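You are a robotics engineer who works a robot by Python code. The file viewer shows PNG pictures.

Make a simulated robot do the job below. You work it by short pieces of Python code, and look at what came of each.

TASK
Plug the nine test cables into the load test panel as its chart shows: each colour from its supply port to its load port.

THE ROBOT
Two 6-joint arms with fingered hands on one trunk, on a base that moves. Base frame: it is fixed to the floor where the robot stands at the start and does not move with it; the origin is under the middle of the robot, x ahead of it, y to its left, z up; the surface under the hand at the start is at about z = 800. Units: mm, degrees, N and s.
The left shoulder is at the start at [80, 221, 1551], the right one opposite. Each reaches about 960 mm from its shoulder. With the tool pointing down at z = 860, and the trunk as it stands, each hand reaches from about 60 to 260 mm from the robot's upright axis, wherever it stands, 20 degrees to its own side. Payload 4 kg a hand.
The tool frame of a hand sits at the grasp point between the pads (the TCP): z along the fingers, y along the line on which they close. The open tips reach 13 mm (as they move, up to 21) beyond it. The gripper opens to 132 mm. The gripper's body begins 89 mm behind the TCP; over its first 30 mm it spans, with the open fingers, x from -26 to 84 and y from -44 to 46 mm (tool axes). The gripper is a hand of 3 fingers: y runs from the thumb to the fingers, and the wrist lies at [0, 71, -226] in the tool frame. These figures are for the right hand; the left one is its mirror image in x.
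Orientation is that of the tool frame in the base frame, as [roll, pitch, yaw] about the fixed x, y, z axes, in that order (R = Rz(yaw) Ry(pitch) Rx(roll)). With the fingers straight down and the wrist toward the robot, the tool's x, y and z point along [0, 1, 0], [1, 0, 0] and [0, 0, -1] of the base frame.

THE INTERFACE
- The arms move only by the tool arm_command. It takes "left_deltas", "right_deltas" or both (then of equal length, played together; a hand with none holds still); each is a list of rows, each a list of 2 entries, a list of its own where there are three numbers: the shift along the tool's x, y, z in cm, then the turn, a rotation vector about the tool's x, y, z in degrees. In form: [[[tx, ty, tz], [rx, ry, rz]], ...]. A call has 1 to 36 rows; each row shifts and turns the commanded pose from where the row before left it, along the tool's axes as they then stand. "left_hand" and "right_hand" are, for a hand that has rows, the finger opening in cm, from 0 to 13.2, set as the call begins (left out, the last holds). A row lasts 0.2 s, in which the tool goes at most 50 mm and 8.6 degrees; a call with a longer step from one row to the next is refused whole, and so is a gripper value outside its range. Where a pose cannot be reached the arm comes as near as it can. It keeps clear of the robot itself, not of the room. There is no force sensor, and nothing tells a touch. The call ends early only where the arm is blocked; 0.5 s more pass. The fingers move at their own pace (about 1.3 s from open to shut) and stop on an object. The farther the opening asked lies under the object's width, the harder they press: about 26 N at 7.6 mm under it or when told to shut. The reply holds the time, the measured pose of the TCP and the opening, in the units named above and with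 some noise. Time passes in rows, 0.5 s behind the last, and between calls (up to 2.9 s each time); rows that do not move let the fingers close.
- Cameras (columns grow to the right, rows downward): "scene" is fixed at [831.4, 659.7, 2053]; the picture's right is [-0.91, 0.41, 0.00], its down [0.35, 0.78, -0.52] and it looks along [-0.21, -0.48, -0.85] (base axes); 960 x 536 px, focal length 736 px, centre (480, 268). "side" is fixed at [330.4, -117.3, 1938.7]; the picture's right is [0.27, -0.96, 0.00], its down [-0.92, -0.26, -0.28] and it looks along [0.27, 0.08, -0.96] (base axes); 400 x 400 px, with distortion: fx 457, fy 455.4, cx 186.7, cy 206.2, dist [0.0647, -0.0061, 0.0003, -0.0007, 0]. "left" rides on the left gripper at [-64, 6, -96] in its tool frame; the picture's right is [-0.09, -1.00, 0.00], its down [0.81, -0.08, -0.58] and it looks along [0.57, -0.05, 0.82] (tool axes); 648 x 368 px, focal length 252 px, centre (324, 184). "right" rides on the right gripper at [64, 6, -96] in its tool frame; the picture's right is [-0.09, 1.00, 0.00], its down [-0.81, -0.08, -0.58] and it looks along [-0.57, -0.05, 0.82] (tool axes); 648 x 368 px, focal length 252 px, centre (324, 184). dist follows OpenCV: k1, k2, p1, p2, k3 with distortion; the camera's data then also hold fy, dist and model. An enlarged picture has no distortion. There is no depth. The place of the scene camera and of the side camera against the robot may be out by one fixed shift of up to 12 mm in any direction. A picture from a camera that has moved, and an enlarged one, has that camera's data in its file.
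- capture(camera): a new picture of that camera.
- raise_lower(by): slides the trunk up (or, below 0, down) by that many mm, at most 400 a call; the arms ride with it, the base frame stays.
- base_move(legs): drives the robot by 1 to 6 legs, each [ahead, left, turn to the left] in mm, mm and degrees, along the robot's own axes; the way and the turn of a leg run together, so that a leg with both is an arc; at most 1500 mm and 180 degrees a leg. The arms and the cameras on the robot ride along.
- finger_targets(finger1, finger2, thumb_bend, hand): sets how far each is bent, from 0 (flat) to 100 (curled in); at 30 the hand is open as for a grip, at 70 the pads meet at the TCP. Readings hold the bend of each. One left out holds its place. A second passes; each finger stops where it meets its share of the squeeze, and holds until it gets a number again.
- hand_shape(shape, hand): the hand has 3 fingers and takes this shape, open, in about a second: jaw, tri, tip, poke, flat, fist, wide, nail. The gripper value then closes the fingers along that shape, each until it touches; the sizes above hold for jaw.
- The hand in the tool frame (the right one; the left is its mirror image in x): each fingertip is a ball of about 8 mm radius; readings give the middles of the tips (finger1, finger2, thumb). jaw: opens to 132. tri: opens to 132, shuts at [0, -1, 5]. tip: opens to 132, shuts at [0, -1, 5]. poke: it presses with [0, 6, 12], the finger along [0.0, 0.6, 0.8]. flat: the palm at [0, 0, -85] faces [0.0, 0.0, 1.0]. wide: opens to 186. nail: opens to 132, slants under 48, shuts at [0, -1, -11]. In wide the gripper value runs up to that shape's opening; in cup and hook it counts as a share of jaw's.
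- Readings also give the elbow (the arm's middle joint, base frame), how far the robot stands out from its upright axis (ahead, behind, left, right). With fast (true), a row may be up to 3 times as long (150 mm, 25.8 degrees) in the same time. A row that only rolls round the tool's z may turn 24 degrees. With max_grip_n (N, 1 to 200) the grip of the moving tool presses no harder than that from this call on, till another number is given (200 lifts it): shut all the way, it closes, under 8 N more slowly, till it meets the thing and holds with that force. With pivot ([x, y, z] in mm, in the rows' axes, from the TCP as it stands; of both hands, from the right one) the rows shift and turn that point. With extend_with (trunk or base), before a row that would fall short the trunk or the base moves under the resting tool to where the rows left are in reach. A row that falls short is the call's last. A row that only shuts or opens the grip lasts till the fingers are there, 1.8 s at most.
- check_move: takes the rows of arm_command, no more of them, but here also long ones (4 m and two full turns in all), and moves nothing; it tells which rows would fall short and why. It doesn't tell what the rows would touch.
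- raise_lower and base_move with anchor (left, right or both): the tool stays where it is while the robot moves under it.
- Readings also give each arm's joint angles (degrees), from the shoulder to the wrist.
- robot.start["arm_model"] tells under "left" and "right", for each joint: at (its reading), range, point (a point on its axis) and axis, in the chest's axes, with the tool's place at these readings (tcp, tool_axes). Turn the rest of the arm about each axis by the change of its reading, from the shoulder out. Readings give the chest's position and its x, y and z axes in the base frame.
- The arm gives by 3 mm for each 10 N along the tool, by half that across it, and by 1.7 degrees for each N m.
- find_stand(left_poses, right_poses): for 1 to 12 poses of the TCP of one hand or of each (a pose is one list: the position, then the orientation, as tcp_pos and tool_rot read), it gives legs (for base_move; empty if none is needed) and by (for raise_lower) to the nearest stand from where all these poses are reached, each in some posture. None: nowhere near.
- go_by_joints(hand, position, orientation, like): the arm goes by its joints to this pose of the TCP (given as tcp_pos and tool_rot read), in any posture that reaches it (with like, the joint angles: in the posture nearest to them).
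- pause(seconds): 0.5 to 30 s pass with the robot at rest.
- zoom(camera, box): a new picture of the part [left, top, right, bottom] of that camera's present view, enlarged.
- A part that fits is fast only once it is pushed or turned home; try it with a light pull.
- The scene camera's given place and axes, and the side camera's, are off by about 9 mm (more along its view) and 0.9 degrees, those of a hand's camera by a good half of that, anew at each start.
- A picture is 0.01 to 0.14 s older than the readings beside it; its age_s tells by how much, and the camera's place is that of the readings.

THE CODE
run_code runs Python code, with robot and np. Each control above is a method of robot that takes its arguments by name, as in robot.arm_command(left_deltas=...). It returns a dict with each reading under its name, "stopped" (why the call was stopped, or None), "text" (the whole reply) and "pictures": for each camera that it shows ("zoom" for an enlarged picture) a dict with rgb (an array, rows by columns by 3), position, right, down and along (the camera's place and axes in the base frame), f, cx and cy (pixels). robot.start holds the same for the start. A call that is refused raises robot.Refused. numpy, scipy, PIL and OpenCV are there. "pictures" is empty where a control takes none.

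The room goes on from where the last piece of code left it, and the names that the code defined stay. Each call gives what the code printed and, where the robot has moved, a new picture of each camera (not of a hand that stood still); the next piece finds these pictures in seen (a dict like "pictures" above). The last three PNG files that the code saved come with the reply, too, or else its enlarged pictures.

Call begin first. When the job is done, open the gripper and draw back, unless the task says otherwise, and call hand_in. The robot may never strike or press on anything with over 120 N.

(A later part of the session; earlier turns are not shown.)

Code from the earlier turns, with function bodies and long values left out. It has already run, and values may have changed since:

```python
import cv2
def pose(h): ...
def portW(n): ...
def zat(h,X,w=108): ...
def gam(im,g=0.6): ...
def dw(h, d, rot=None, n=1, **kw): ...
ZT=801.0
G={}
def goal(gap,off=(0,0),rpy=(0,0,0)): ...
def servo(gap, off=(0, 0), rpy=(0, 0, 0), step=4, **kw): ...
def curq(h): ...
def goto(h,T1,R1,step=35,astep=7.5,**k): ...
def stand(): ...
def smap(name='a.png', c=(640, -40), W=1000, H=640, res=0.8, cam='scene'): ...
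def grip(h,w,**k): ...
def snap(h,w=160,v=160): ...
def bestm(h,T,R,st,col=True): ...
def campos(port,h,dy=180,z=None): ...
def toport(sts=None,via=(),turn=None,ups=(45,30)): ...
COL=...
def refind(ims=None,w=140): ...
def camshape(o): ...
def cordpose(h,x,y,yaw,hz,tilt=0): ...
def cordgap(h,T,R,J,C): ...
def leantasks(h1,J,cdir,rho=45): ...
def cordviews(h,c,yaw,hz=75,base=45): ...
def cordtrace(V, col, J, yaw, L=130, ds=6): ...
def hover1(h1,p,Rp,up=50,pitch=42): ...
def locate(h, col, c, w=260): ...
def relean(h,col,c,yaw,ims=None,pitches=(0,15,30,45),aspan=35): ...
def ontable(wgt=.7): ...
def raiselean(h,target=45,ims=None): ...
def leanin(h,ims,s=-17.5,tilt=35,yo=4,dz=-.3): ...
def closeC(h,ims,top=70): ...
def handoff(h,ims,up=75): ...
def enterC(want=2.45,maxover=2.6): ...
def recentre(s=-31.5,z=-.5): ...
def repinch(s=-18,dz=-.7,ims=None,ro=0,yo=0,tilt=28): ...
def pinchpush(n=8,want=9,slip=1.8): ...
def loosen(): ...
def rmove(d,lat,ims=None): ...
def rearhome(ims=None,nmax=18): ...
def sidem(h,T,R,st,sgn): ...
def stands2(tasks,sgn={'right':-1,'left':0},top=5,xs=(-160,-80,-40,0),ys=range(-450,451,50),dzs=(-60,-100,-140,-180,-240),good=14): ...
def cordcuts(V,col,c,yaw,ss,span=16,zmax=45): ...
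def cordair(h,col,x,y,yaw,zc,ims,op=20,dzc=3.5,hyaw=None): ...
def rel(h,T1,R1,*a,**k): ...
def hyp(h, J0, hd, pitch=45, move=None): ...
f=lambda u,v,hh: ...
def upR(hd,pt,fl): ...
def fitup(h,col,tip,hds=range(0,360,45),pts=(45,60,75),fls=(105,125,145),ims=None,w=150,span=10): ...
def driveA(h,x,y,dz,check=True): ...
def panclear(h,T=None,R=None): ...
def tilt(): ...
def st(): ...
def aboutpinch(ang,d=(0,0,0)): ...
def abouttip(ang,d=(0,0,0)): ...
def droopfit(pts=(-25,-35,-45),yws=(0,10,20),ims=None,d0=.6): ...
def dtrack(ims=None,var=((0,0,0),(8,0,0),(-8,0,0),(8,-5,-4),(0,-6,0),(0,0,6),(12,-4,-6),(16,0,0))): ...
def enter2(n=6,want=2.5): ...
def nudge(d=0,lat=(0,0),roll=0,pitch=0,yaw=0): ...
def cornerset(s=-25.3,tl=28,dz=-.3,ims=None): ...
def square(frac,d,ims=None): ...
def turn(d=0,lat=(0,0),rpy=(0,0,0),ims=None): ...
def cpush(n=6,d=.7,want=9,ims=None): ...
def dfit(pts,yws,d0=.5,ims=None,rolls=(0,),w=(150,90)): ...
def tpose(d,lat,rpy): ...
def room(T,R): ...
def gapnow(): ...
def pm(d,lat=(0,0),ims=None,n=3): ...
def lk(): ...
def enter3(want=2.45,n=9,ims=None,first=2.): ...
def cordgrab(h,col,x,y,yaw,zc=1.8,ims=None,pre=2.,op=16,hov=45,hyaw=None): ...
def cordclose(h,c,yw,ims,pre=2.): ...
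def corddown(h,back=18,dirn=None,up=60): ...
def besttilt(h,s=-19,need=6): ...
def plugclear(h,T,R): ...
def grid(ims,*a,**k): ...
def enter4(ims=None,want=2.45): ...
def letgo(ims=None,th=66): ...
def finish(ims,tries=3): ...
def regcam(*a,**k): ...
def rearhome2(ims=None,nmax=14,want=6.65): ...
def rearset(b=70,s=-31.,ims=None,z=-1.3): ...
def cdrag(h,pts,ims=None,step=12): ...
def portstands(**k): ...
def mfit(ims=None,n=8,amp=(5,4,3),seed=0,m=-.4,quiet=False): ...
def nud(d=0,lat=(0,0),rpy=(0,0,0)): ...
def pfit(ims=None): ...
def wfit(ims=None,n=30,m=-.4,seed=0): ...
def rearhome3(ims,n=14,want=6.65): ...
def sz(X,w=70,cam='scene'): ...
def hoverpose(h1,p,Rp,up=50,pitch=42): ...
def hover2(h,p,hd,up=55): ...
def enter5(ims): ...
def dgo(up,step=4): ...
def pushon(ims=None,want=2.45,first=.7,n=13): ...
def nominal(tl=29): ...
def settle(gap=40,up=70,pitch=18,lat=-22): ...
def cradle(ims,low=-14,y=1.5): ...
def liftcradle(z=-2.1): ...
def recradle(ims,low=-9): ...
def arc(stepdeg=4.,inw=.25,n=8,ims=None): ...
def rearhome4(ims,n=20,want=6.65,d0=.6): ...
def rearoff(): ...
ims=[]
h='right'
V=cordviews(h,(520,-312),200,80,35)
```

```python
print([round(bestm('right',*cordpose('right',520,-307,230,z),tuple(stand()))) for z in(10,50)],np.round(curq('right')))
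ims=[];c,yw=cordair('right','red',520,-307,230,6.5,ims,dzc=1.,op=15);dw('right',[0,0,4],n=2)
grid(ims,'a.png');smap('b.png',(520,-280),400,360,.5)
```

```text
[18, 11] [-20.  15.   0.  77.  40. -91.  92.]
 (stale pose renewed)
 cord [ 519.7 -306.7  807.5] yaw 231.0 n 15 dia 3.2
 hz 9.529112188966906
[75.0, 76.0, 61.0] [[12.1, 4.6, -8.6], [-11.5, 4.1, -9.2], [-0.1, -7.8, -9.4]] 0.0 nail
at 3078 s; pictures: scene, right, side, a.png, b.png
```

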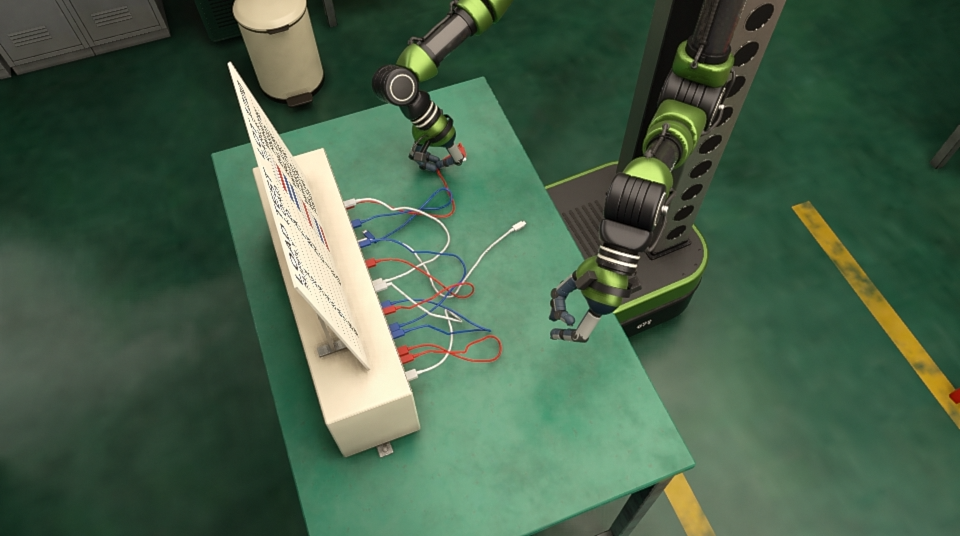

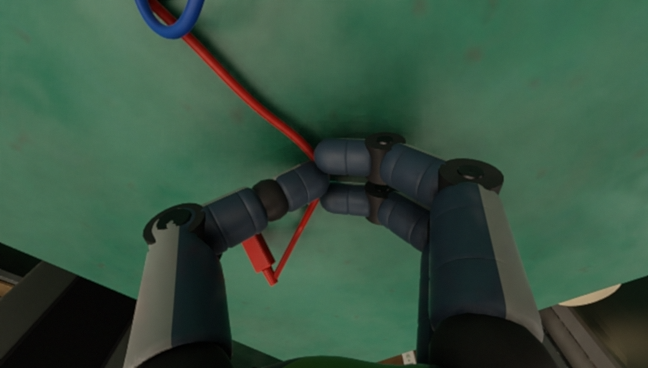

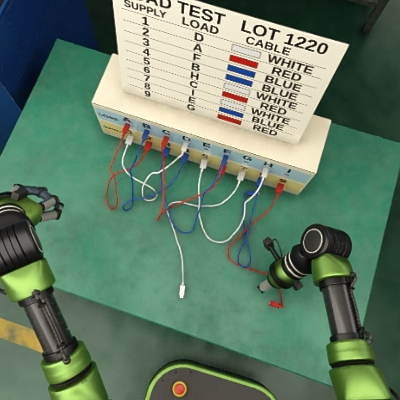

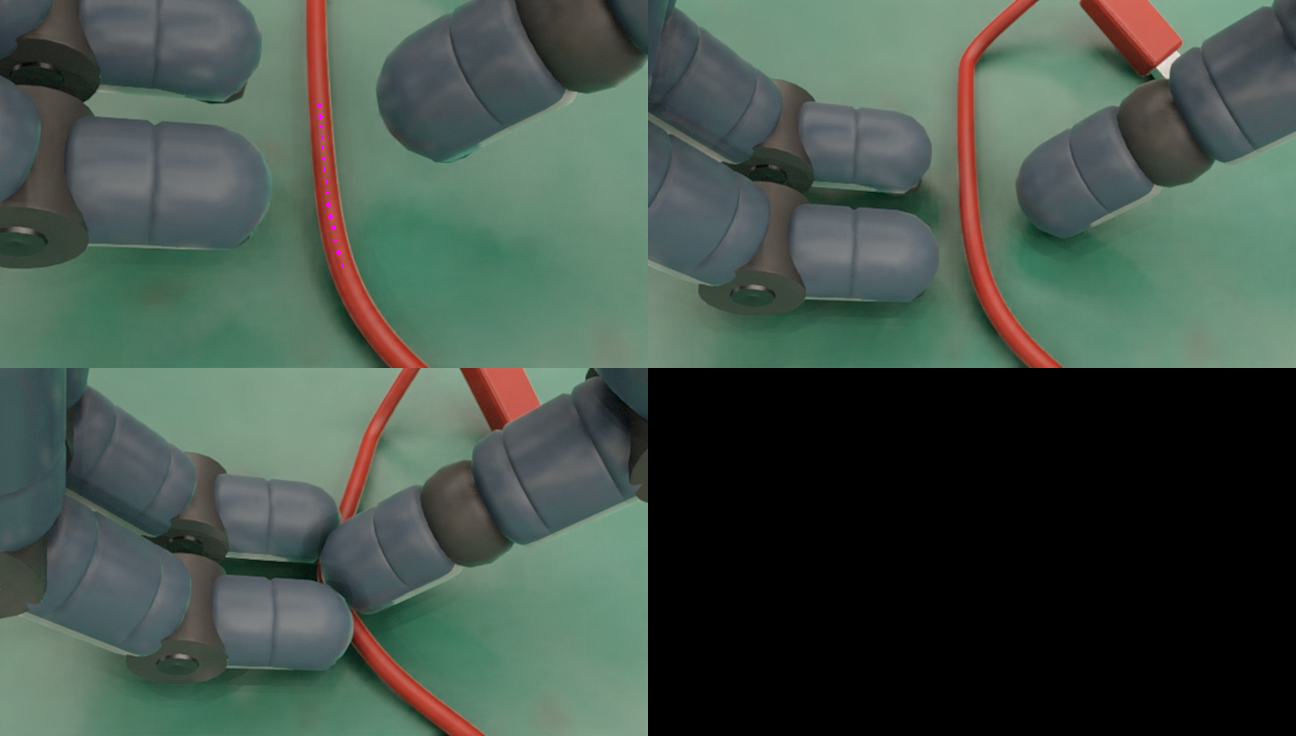

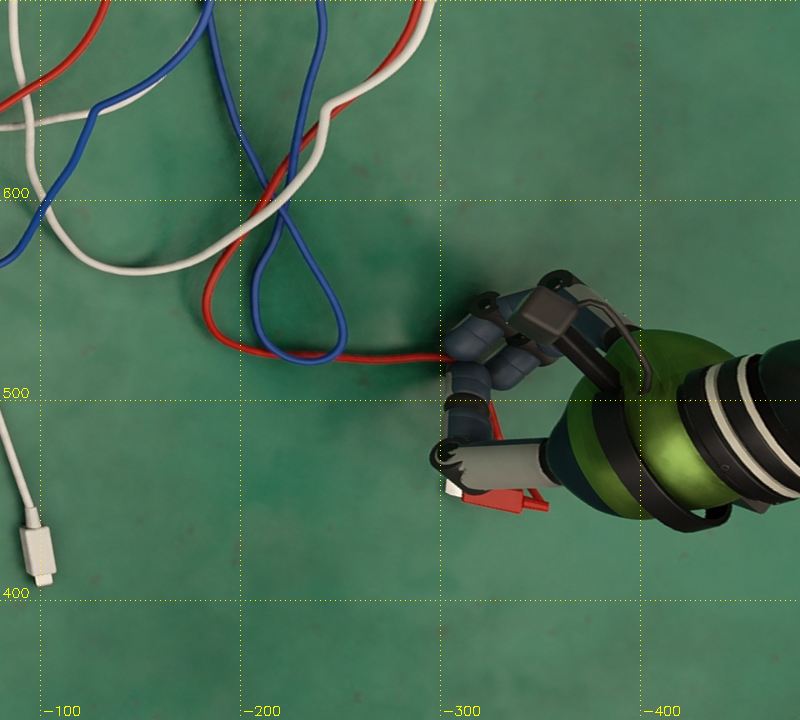

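```python
print([round(bestm(*t,tuple(stand()))) for t in leantasks('left',(495,-315),150,25)])
ims=[]
def look2(X): ims.append(cv2.resize(sz(X,45),(648,368)));ims.append(cv2.resize(sz(X,35,'side'),(648,368)))
cdrag('right',[(549,-329,217,11.5)],None,step=7);look2([490,-330,810])
cdrag('right',[(569,-349,194,11.5),(568,-355,172,11.5)],None,step=7);look2([490,-330,810])
grid(ims,'a.png');smap('b.png',(540,-300),400,360,.5)
```

```text
[31, 37, 31, 31]
at 3083 s; pictures: scene, right, side, a.png, b.png
```

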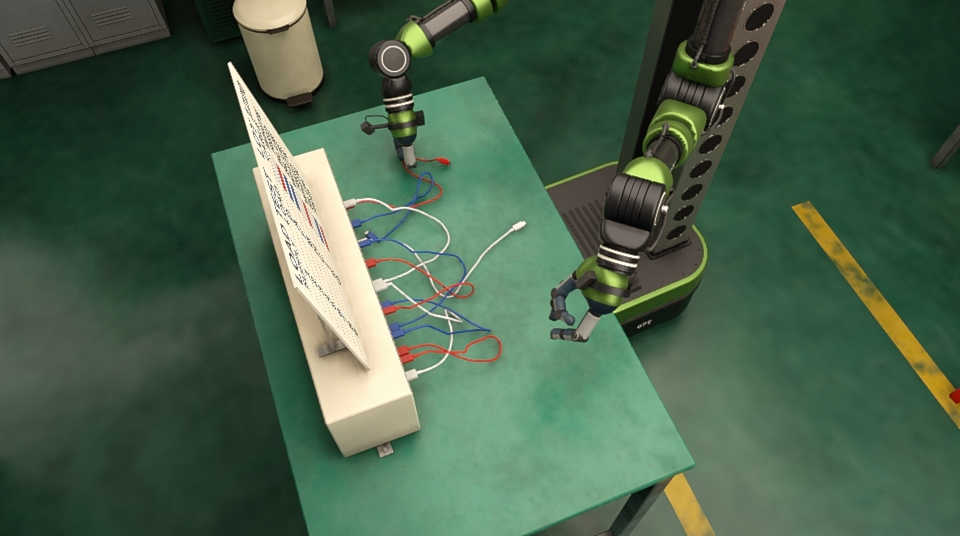

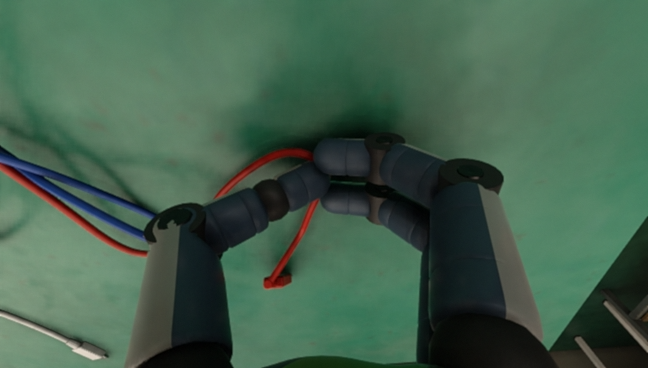

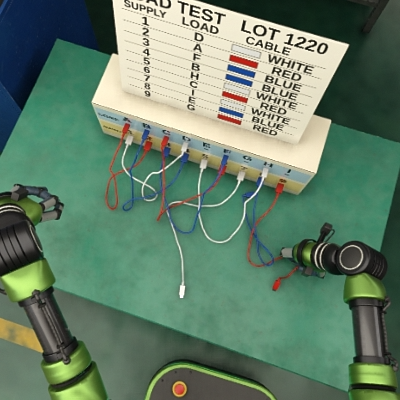

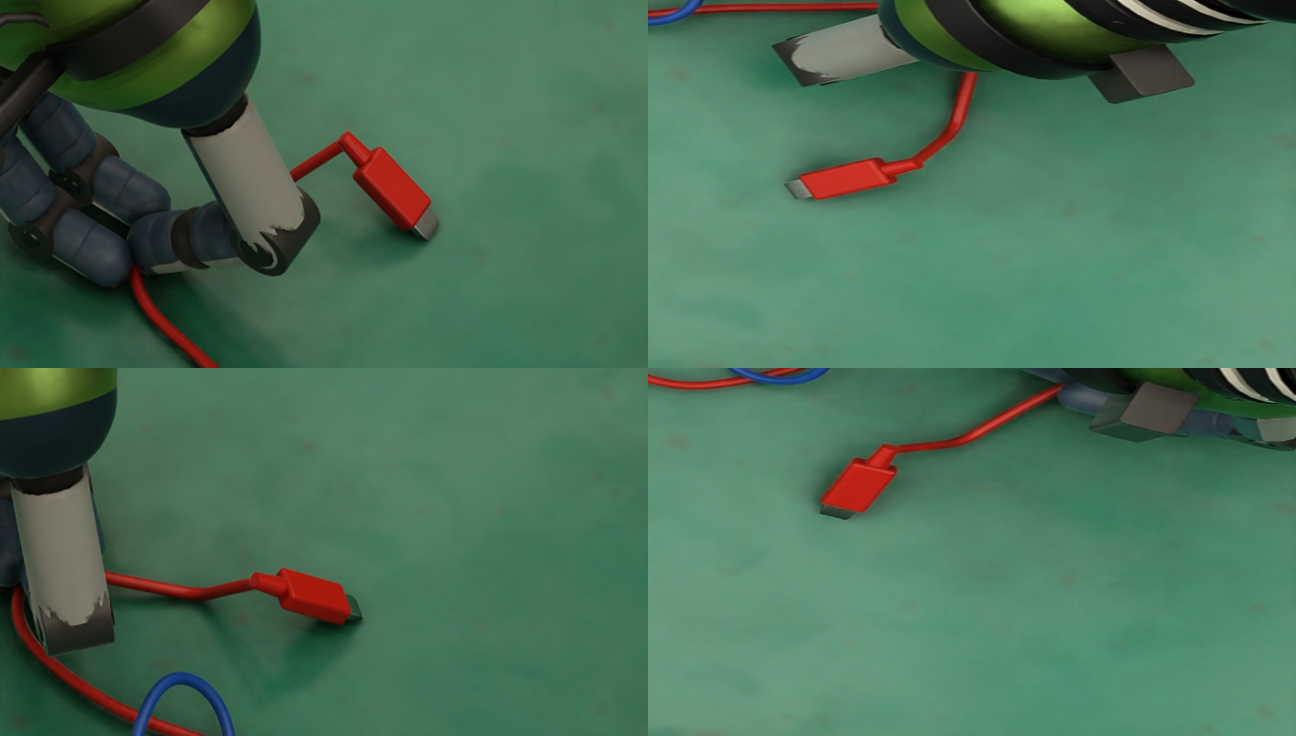

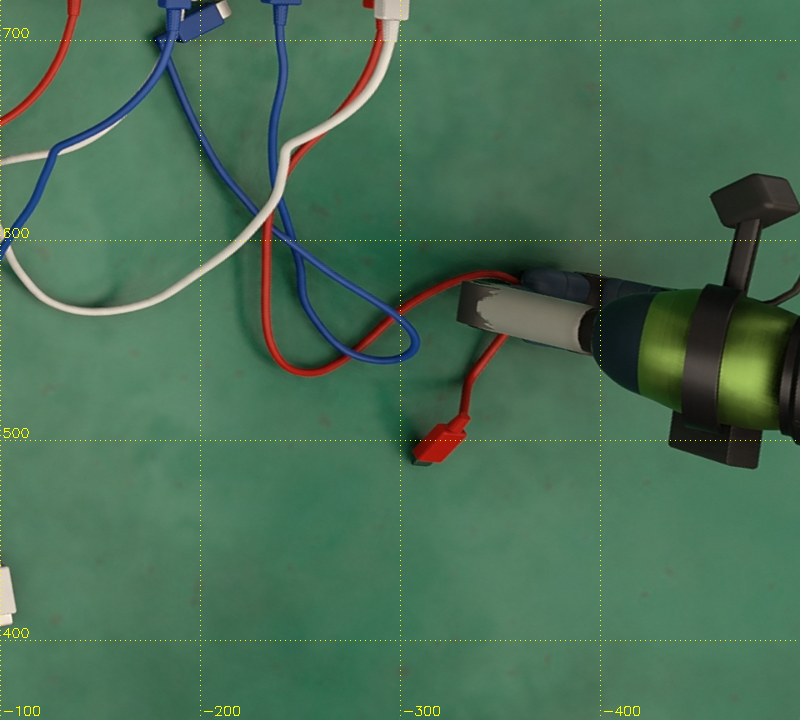

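```python
ims=[];h='left';G['col']='red';hd=162;hover2(h,np.array([490,-308,ZT+3.]),hd)
im=relean(h,'red',np.array([500,-312,ZT+14.]),hd,ims,pitches=(25,40,55))
raiselean(h,target=47,ims=ims);tl=besttilt(h);print(tl)
grid(ims,'a.png')
```

```text
70 50 [110. 113.  73.]
 blob [ 507. -308.] axis 173
 plug [ 493.9 -307.8  805.1] [  1.   39.9 178.4] 75 75 tip h -0.0 pinch h 15.0
 plug [ 494.6 -305.7  805.4] [   2.1   32.6 -173.1] 73 72 tip h 0.9 pinch h 13.6
 plug [ 493.9 -305.4  805.3] [   1.6   36.7 -171.1] 70 70 tip h 0.4 pinch h 14.4
 plug [ 494.2 -305.5  805.2] [   0.6   40.9 -172. ] 70 70 tip h -0.1 pinch h 15.3
 plug [ 495.4 -305.3  805.4] [   0.7   44.5 -171.8] 74 74 tip h -0.1 pinch h 16.3
[(37, (20, 30)), (35, (24, 28)), (33, (27, 25)), (31, (28, 23))]
37
at 3099 s; pictures: scene, right, left, side, a.png
```

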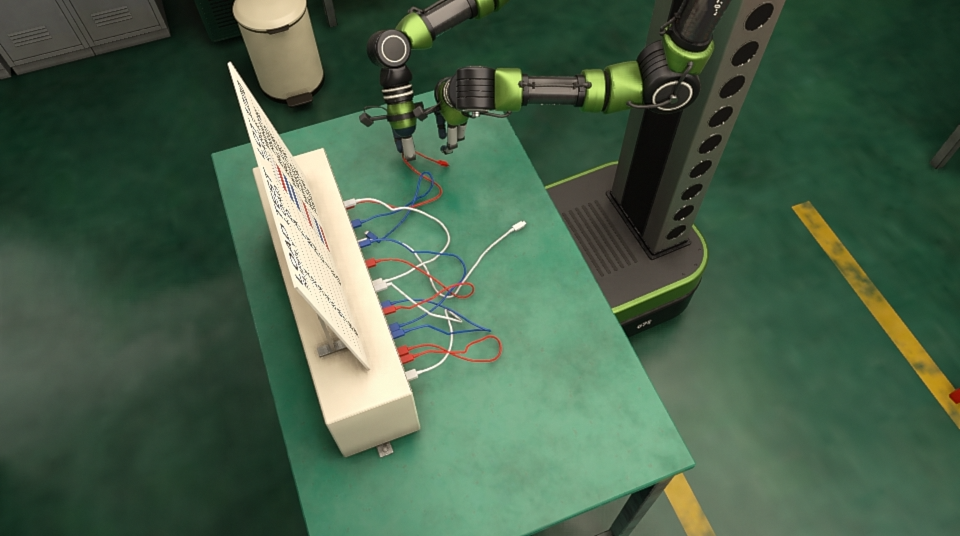

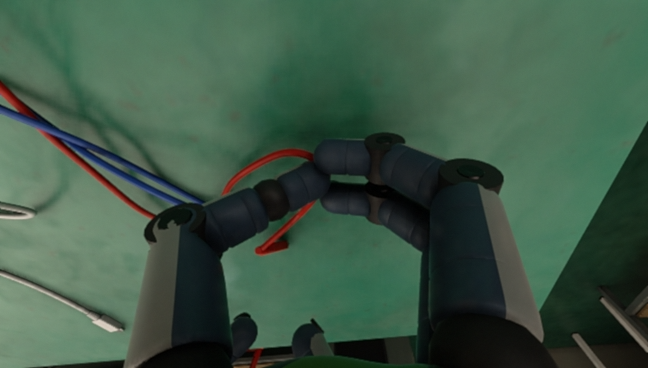

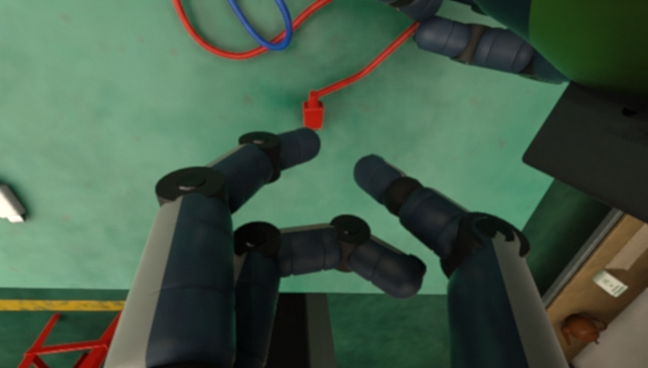

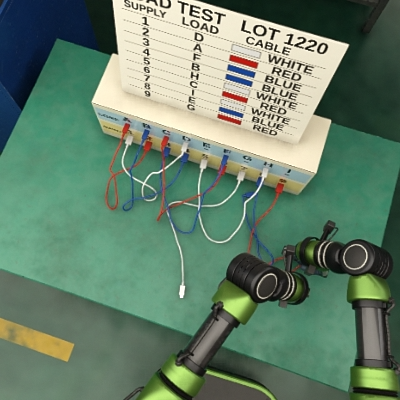

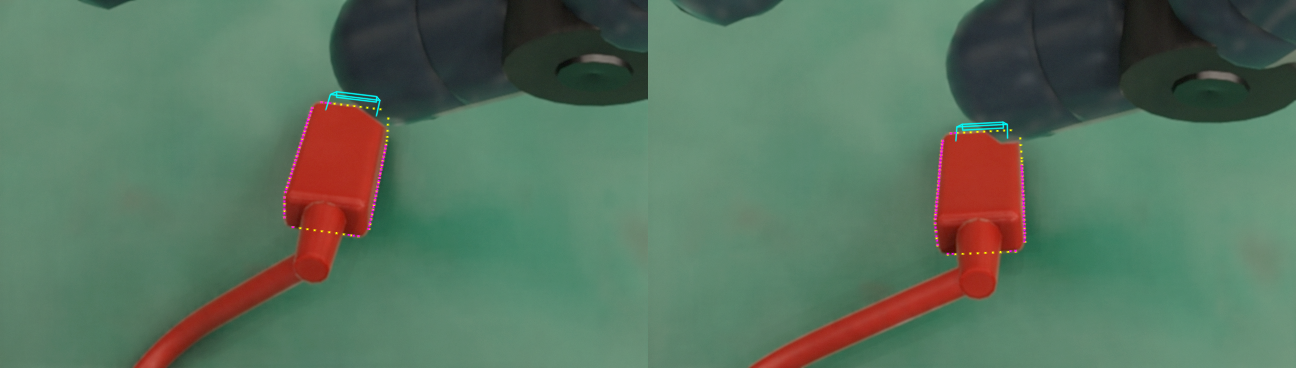

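```python
ims=[]
leanin(h,ims,s=-19,tilt=37,dz=-.5)
if closeC(h,ims): handoff(h,ims,up=45)
grid(ims,'a.png');G['port']='G';print(COL['G'],plugclear(h,*goal(-3)))
sts=portstands(top=8,dzs=(-60,-80,-100,-140));print(sts,stand())
```

```text
room ((20, (15, 15)), 10, array([ 7.4, 10.4]), 30, 175)
 plug [ 496.9 -305.5  805. ] [   0.3   47.4 -171.8] 112 111 tip h -0.8 pinch h 16.5
 plug [ 497.4 -305.5  805.7] [   0.    46.8 -171.4] 98 91
 plug [ 497.3 -305.6  806. ] [  -0.6   45.8 -172.1] 64 57
 err [-0.5 -0.8 -0.3]
 tips in plug frame [-18.34 -16.26  -1.01] [-19.55  18.47   1.28] [65.0, 100.0, 65.0]
 gaps [17.6, 14.6, 11.2, 10.0, 8.9]
 fit 56 51 turn in hand [ 8.  -2.1 -4.9] hand tilt 34 tips [[-18.8, -12.8, -0.3], [-17.7, 11.2, -0.7]]
 fit 59 53 turn in hand [2.8 1.7 1.1] hand tilt 35 tips [[-18.9, -13.3, -1.1], [-19.4, 12.1, -0.7]]
[68.0, 100.0, 70.0] [[-12.4, 11.4, 6.3], [12.3, -21.5, -44.8], [-0.2, -10.7, 3.9]] 8.7 fingers
red [(6, 'F', 11, 36.0), (14, 'H', 1, 24.0)]
[((np.float64(2.0), np.float64(-297.0), np.float64(0.0), np.float64(-79.0)), 22), ((0, -300, 0, -80), 22), ((0, -300, 0, -60), 20), ((0, -300, 0, -100), 19), ((0, -250, 0, -80), 19), ((0, -350, 0, -80), 23), ((0, -300, 0, -140), 13), ((0, -250, 0, -60), 13)] [   2.4 -297.     0.1  -79.4]
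at 3122 s; pictures: scene, right, left, side, a.png
```

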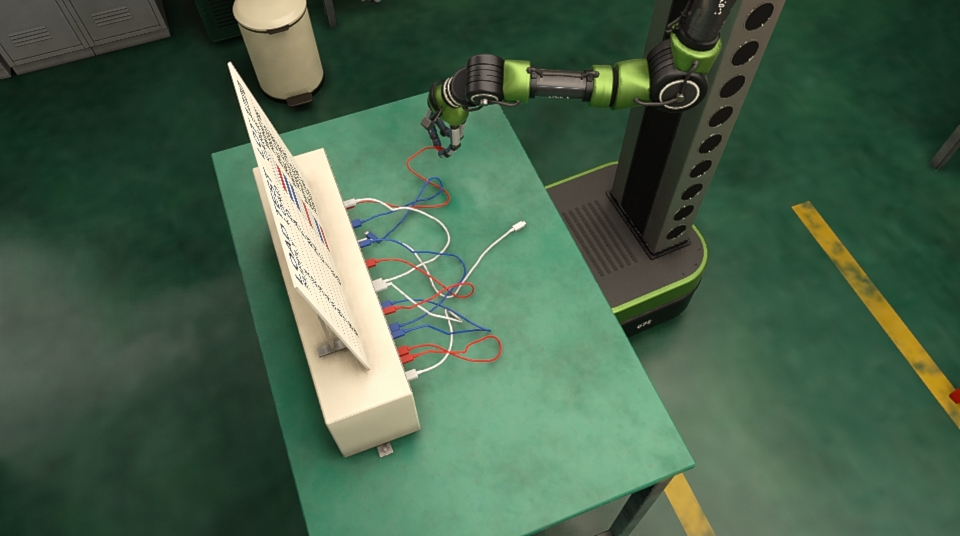

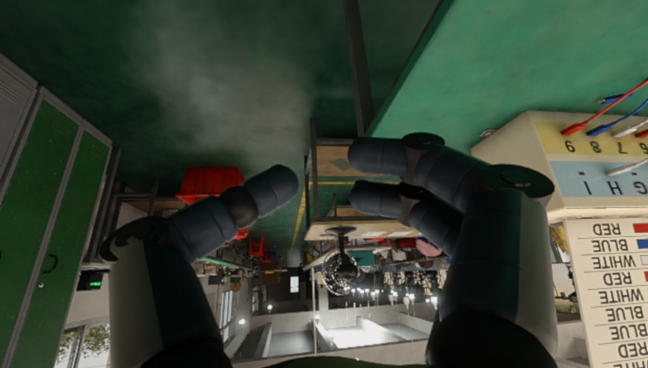

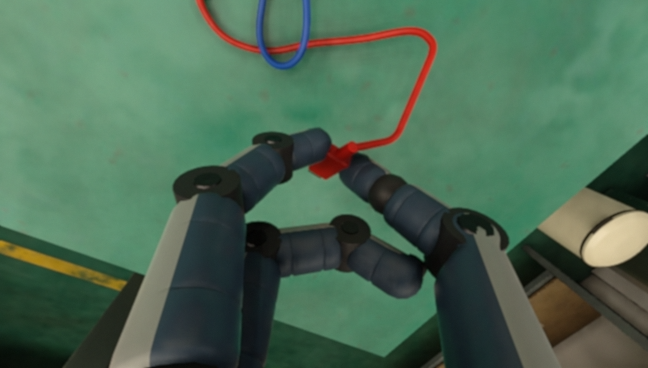

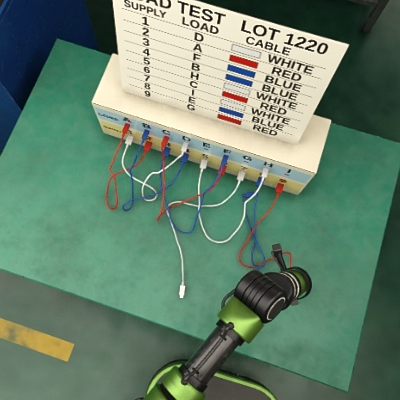

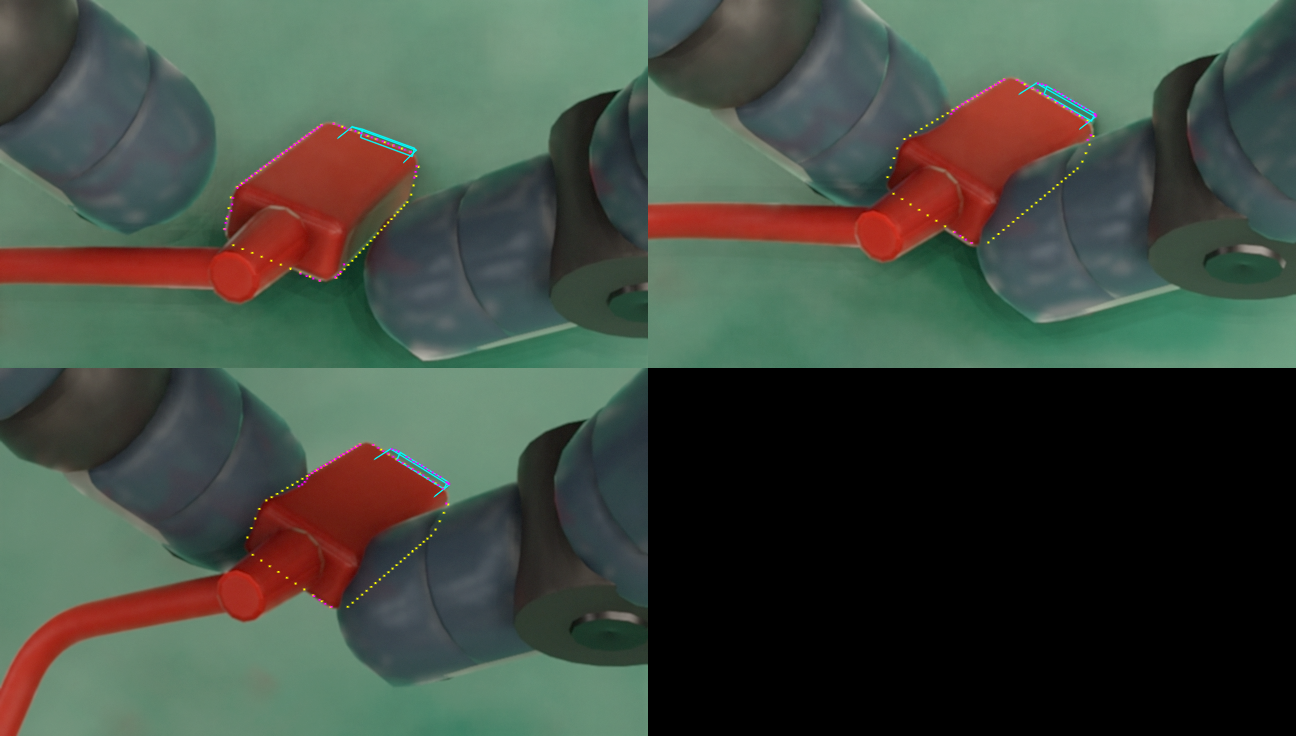

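```python
T,R=pose(h);print([round(bestm(h,T+d,R,tuple(stand()))) for d in([-85,40,10],[-100,130,15])])
dw(h,[-85,40,10],n=9);dw(h,[-15,90,5],n=9);ims=[];refind(ims);grid(ims,'a.png');smap('b.png',(540,-220),500,440,.6)
```

```text
[35, 33]
 fit 52 44 turn in hand [0.1 1.7 1.1] hand tilt 37 tips [[-19.6, -12.9, -1.6], [-19.5, 12.4, -1.3]]
at 3127 s; pictures: scene, left, side, a.png, b.png
```

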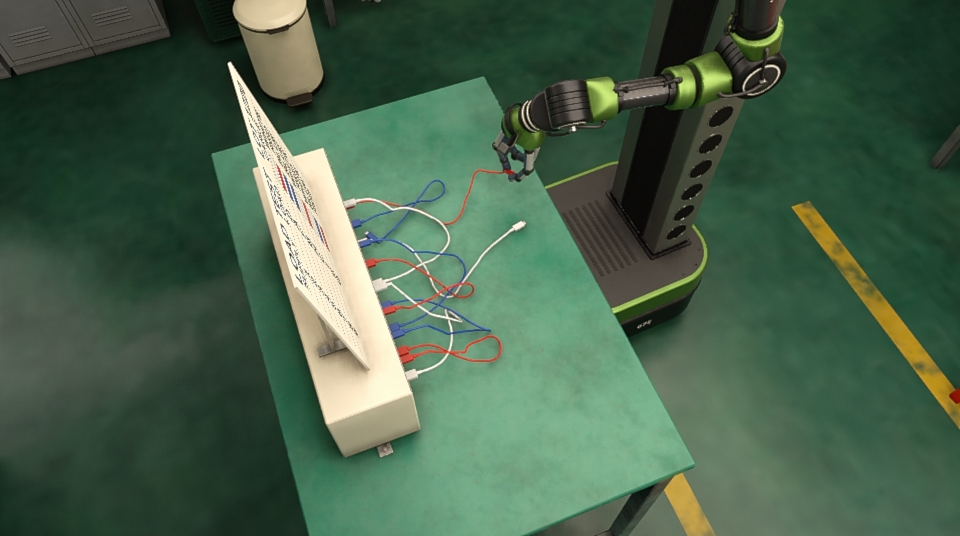

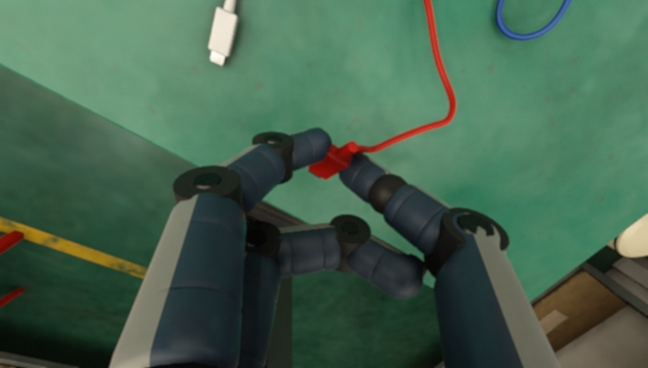

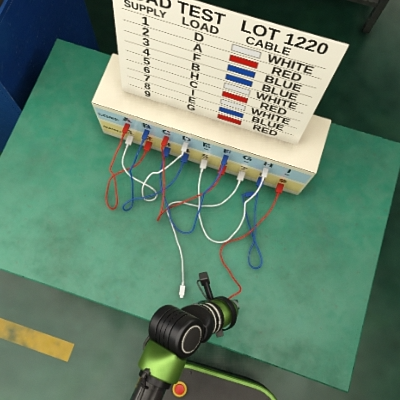

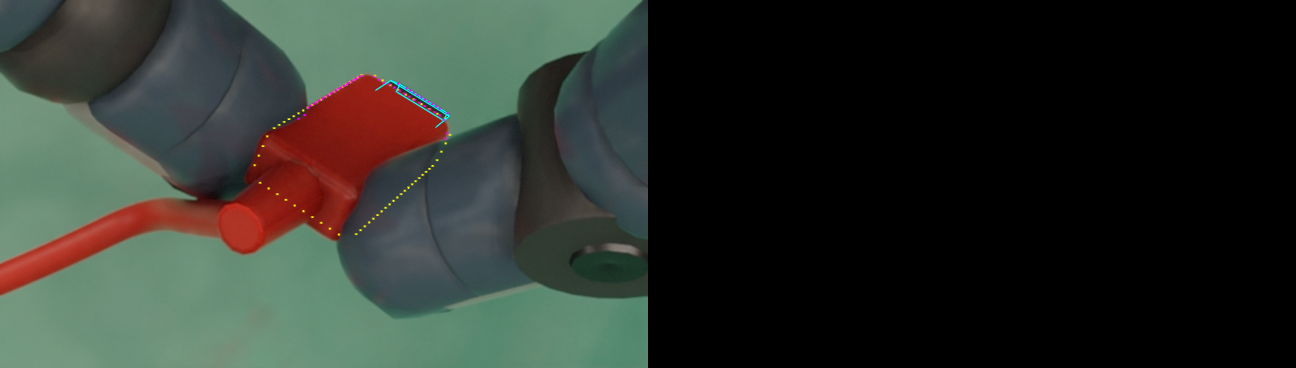

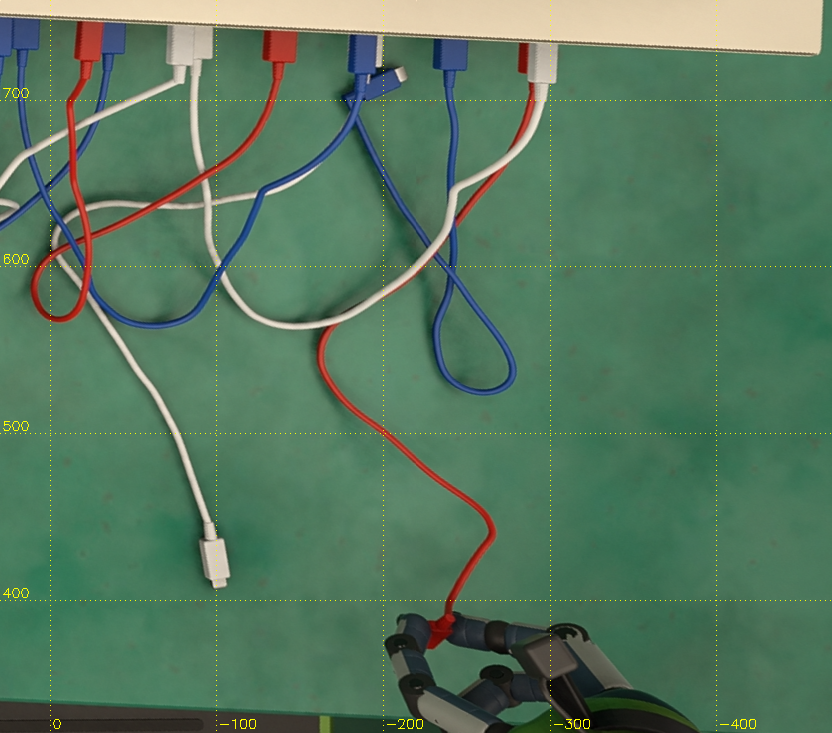

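```python
toport(sts=[tuple(stand())],via=[np.array([510,-150,940.])])
camshape('right');goto(*campos('G',h));ims=[];mfit(n=8);mfit(ims,n=4);grid(ims,'a.png');smap('b.png',(600,-200),400,300,.5,cam='side')
```

```text
to stand (np.float64(2.4), np.float64(-297.0), np.float64(0.1), np.float64(-78.79999999999995))
 fit 55 53 0.026 shift in hand [-0.01  0.04 -0.24] [-0.86 -2.05 -1.41] hand tilt 35
 tips in plug frame [-19.3  -13.42  -0.85] [-19.85  11.93  -0.14] [68.0, 100.0, 70.0]
[68.0, 100.0, 70.0] [[-12.4, 11.4, 6.3], [12.3, -21.5, -44.8], [-0.2, -10.7, 3.9]] 8.6 fingers
 inl 81 / 115 k 8 tip [-42.59  -0.14   5.27] rpy [-0.3 -1.2 -0.4] tilt 35.9 pinch [-18.   -0.   -1.7] 8.6 clear (np.float64(56.6), 0)
 inl 84 / 115 k 4 tip [-42.6   -0.12   5.28] rpy [-0.1 -1.2 -0.4] tilt 35.9 pinch [-18.   -0.   -1.7] 8.6 clear (np.float64(56.6), 0)
at 3140 s; pictures: scene, right, left, side, a.png, b.png
```

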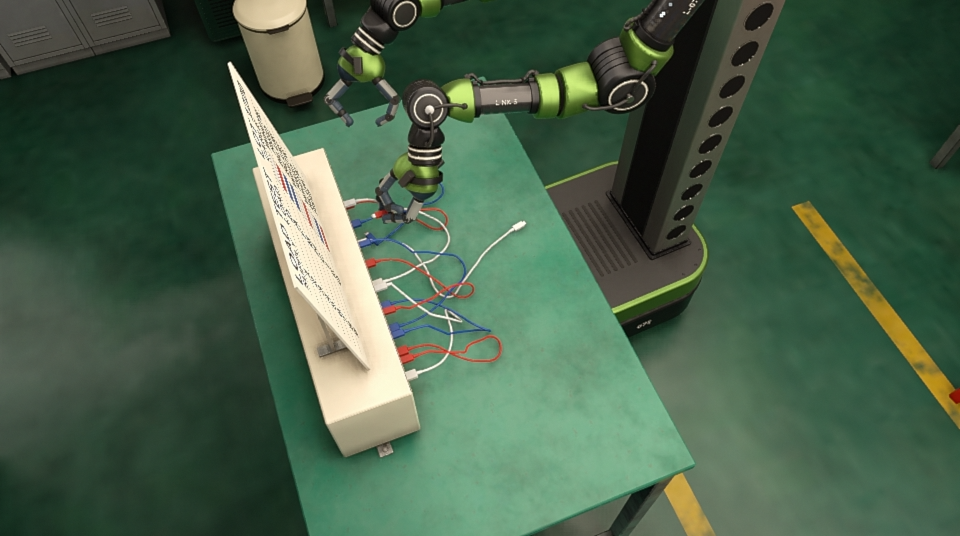

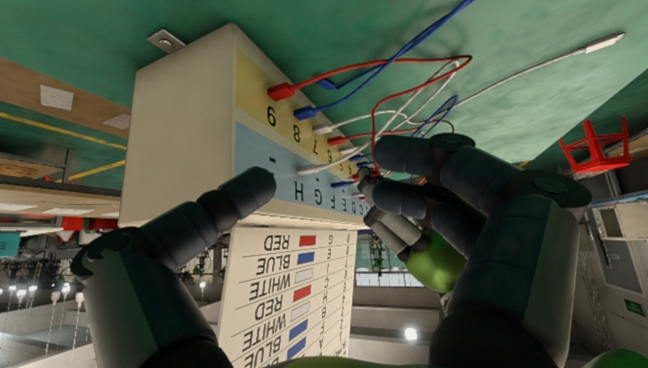

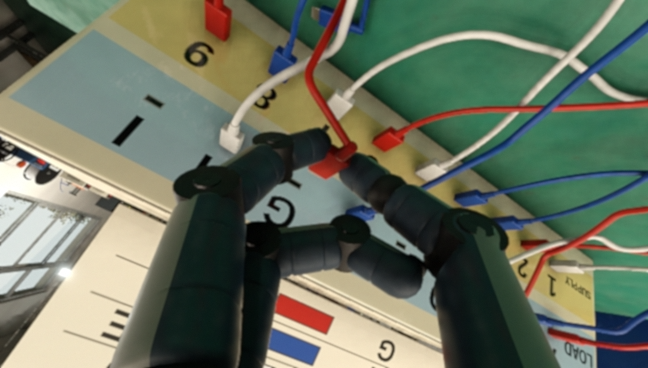

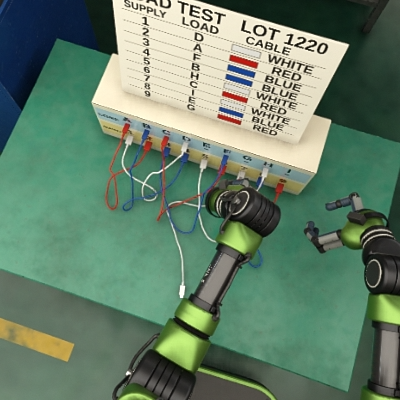

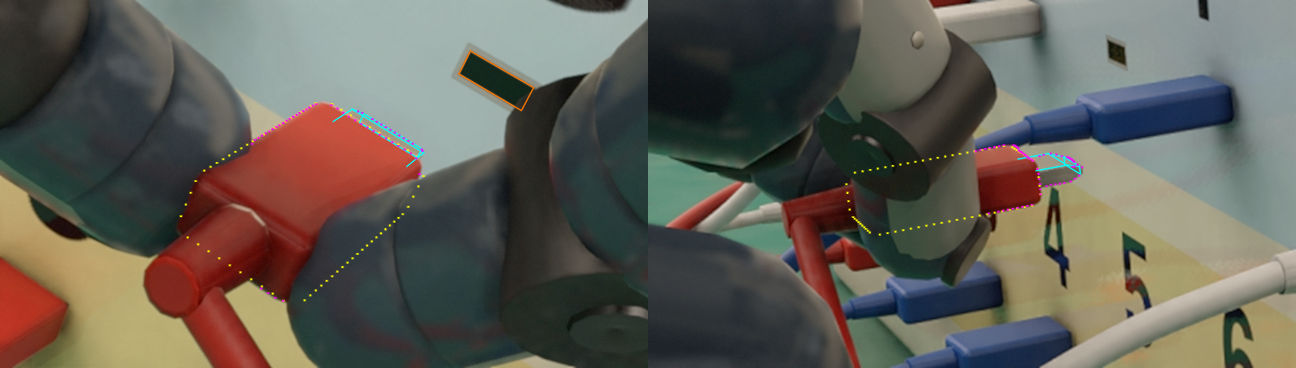

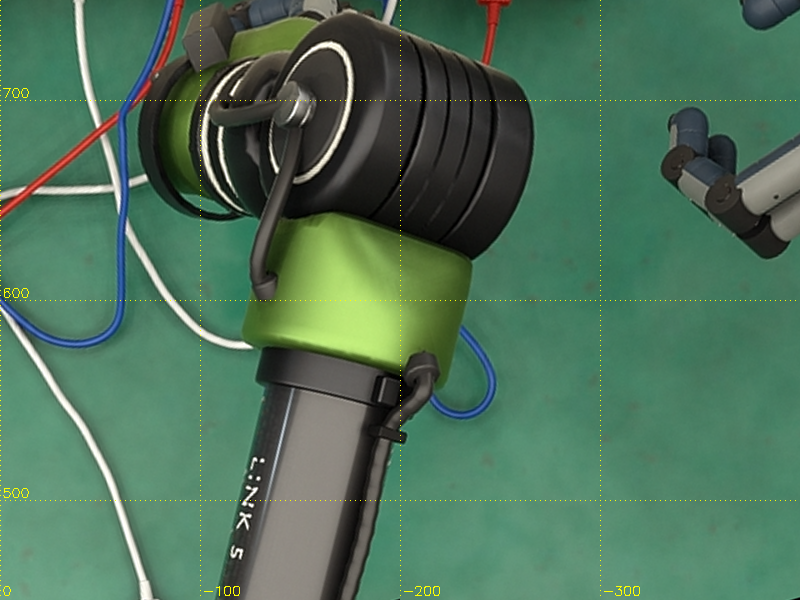

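```python
ims=[];servo(20,step=6);mfit(n=3);servo(10,step=5);mfit(n=3);servo(4,step=3);mfit(ims,n=6)
ims.append(gam(zat('right',portW('G')+[-60,0,-35],200)['rgb'])[::-1,::-1]);ims.append(snap(h,400,110));grid(ims,'a.png')
```

```text
inl 96 / 111 k 3 tip [-20.43  -1.34  -0.34] rpy [-0.9 -0.2 -1.4] tilt 35.3 pinch [-17.5  -0.1  -1.7] 8.6 clear (np.float64(33.6), 0)
 inl 90 / 102 k 3 tip [-10.01   0.04  -0.23] rpy [1.  0.2 0.5] tilt 36.0 pinch [-17.2   0.   -2. ] 8.6 clear (np.float64(22.8), 0)
 inl 89 / 105 k 6 tip [-4.32 -0.02 -0.27] rpy [-1.  -1.3 -1.1] tilt 34.5 pinch [-18.   -0.5  -1.2] 8.6 clear (np.float64(17.6), 0)
at 3143 s; pictures: scene, left, side, a.png
```

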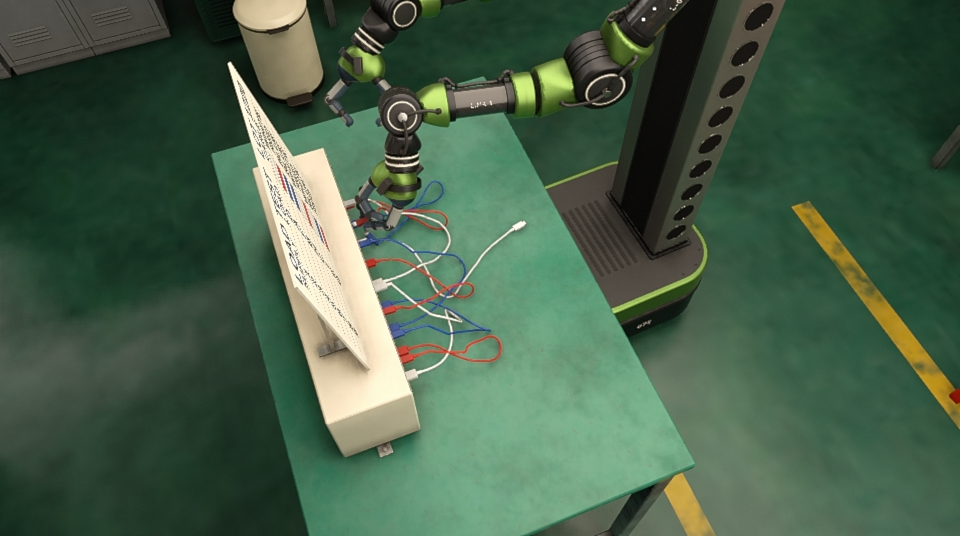

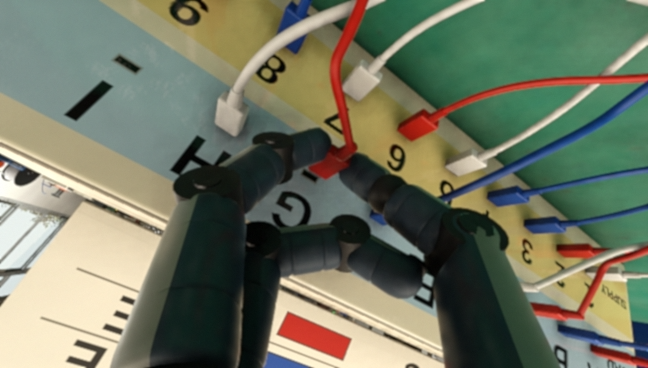

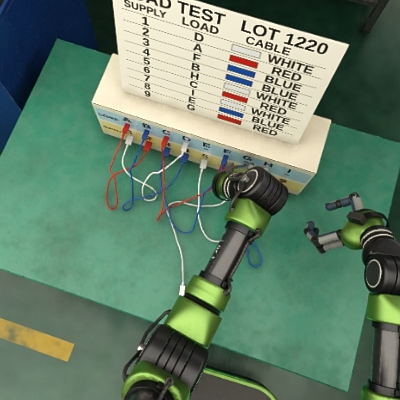

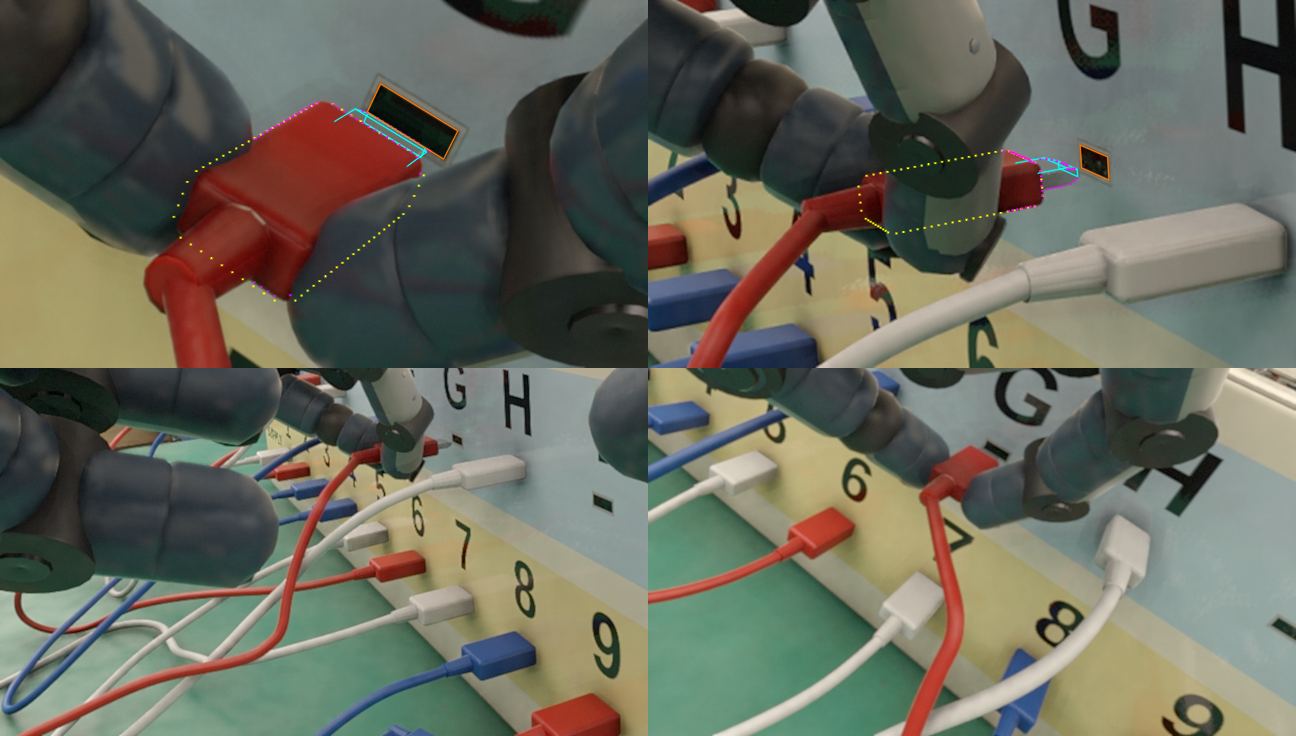

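```python
ims=[];ok=enter5(ims);print(ok);grid(ims,'a.png')
```

```text
inl 92 / 103 k 8 tip [-0.94 -0.17  0.17] rpy [-0.8 -0.7 -0.5] tilt 35.2 pinch [-18.1  -0.5  -1.1] 8.6 clear (np.float64(14.0), 0)
 cum 2.1 over 0.7 tip [0.08 0.03 0.04] rpy [-0.6 -0.2 -0.7] pinch [-17.6  -0.2  -1.5] 8.6 inl 64
 cum 3.1 over 1.5 tip [0.17 0.09 0.07] rpy [-0.6  0.4 -0.3] pinch [-17.6  -0.2  -1.5] 8.6 inl 63
 cum 4.1 over 1.7 tip [0.8  0.16 0.05] rpy [-0.6  0.6  0. ] pinch [-17.1  -0.7  -1.6] 8.6 inl 60
 cum 5.1 over 1.7 tip [ 1.22 -0.02 -0.09] rpy [-0.4 -2.4 -4.1] pinch [-16.4  -0.1  -1. ] 9.3 inl 61
 cum 6.1 over 1.9 tip [ 1.43  0.07 -0.09] rpy [-3.8 -1.7 -1.6] pinch [-16.2  -0.8  -0.8] 10.1 inl 53
 cum 7.1 over 3.0 tip [ 1.58 -0.06 -0.05] rpy [-1.2 -0.9 -1.2] pinch [-16.2  -1.1  -0.7] 8.9 inl 50
 cum 7.7 over 3.5 tip [ 1.54 -0.06 -0.02] rpy [-0.6 -0.8 -0.1] pinch [-16.1  -1.1  -0.8] 9.0 inl 47
 cum 8.3 over 3.4 tip [ 2.24 -0.22  0.14] rpy [ 0.9 -0.6 -0.7] pinch [-16.4  -0.3  -0.8] 8.9 inl 50
 cum 8.9 over 3.9 tip [ 2.3  -0.19  0.13] rpy [ 0.8 -0.6 -0.8] pinch [-16.4  -0.3  -0.8] 8.9 inl 50
True
at 3150 s; pictures: scene, left, side, a.png
```

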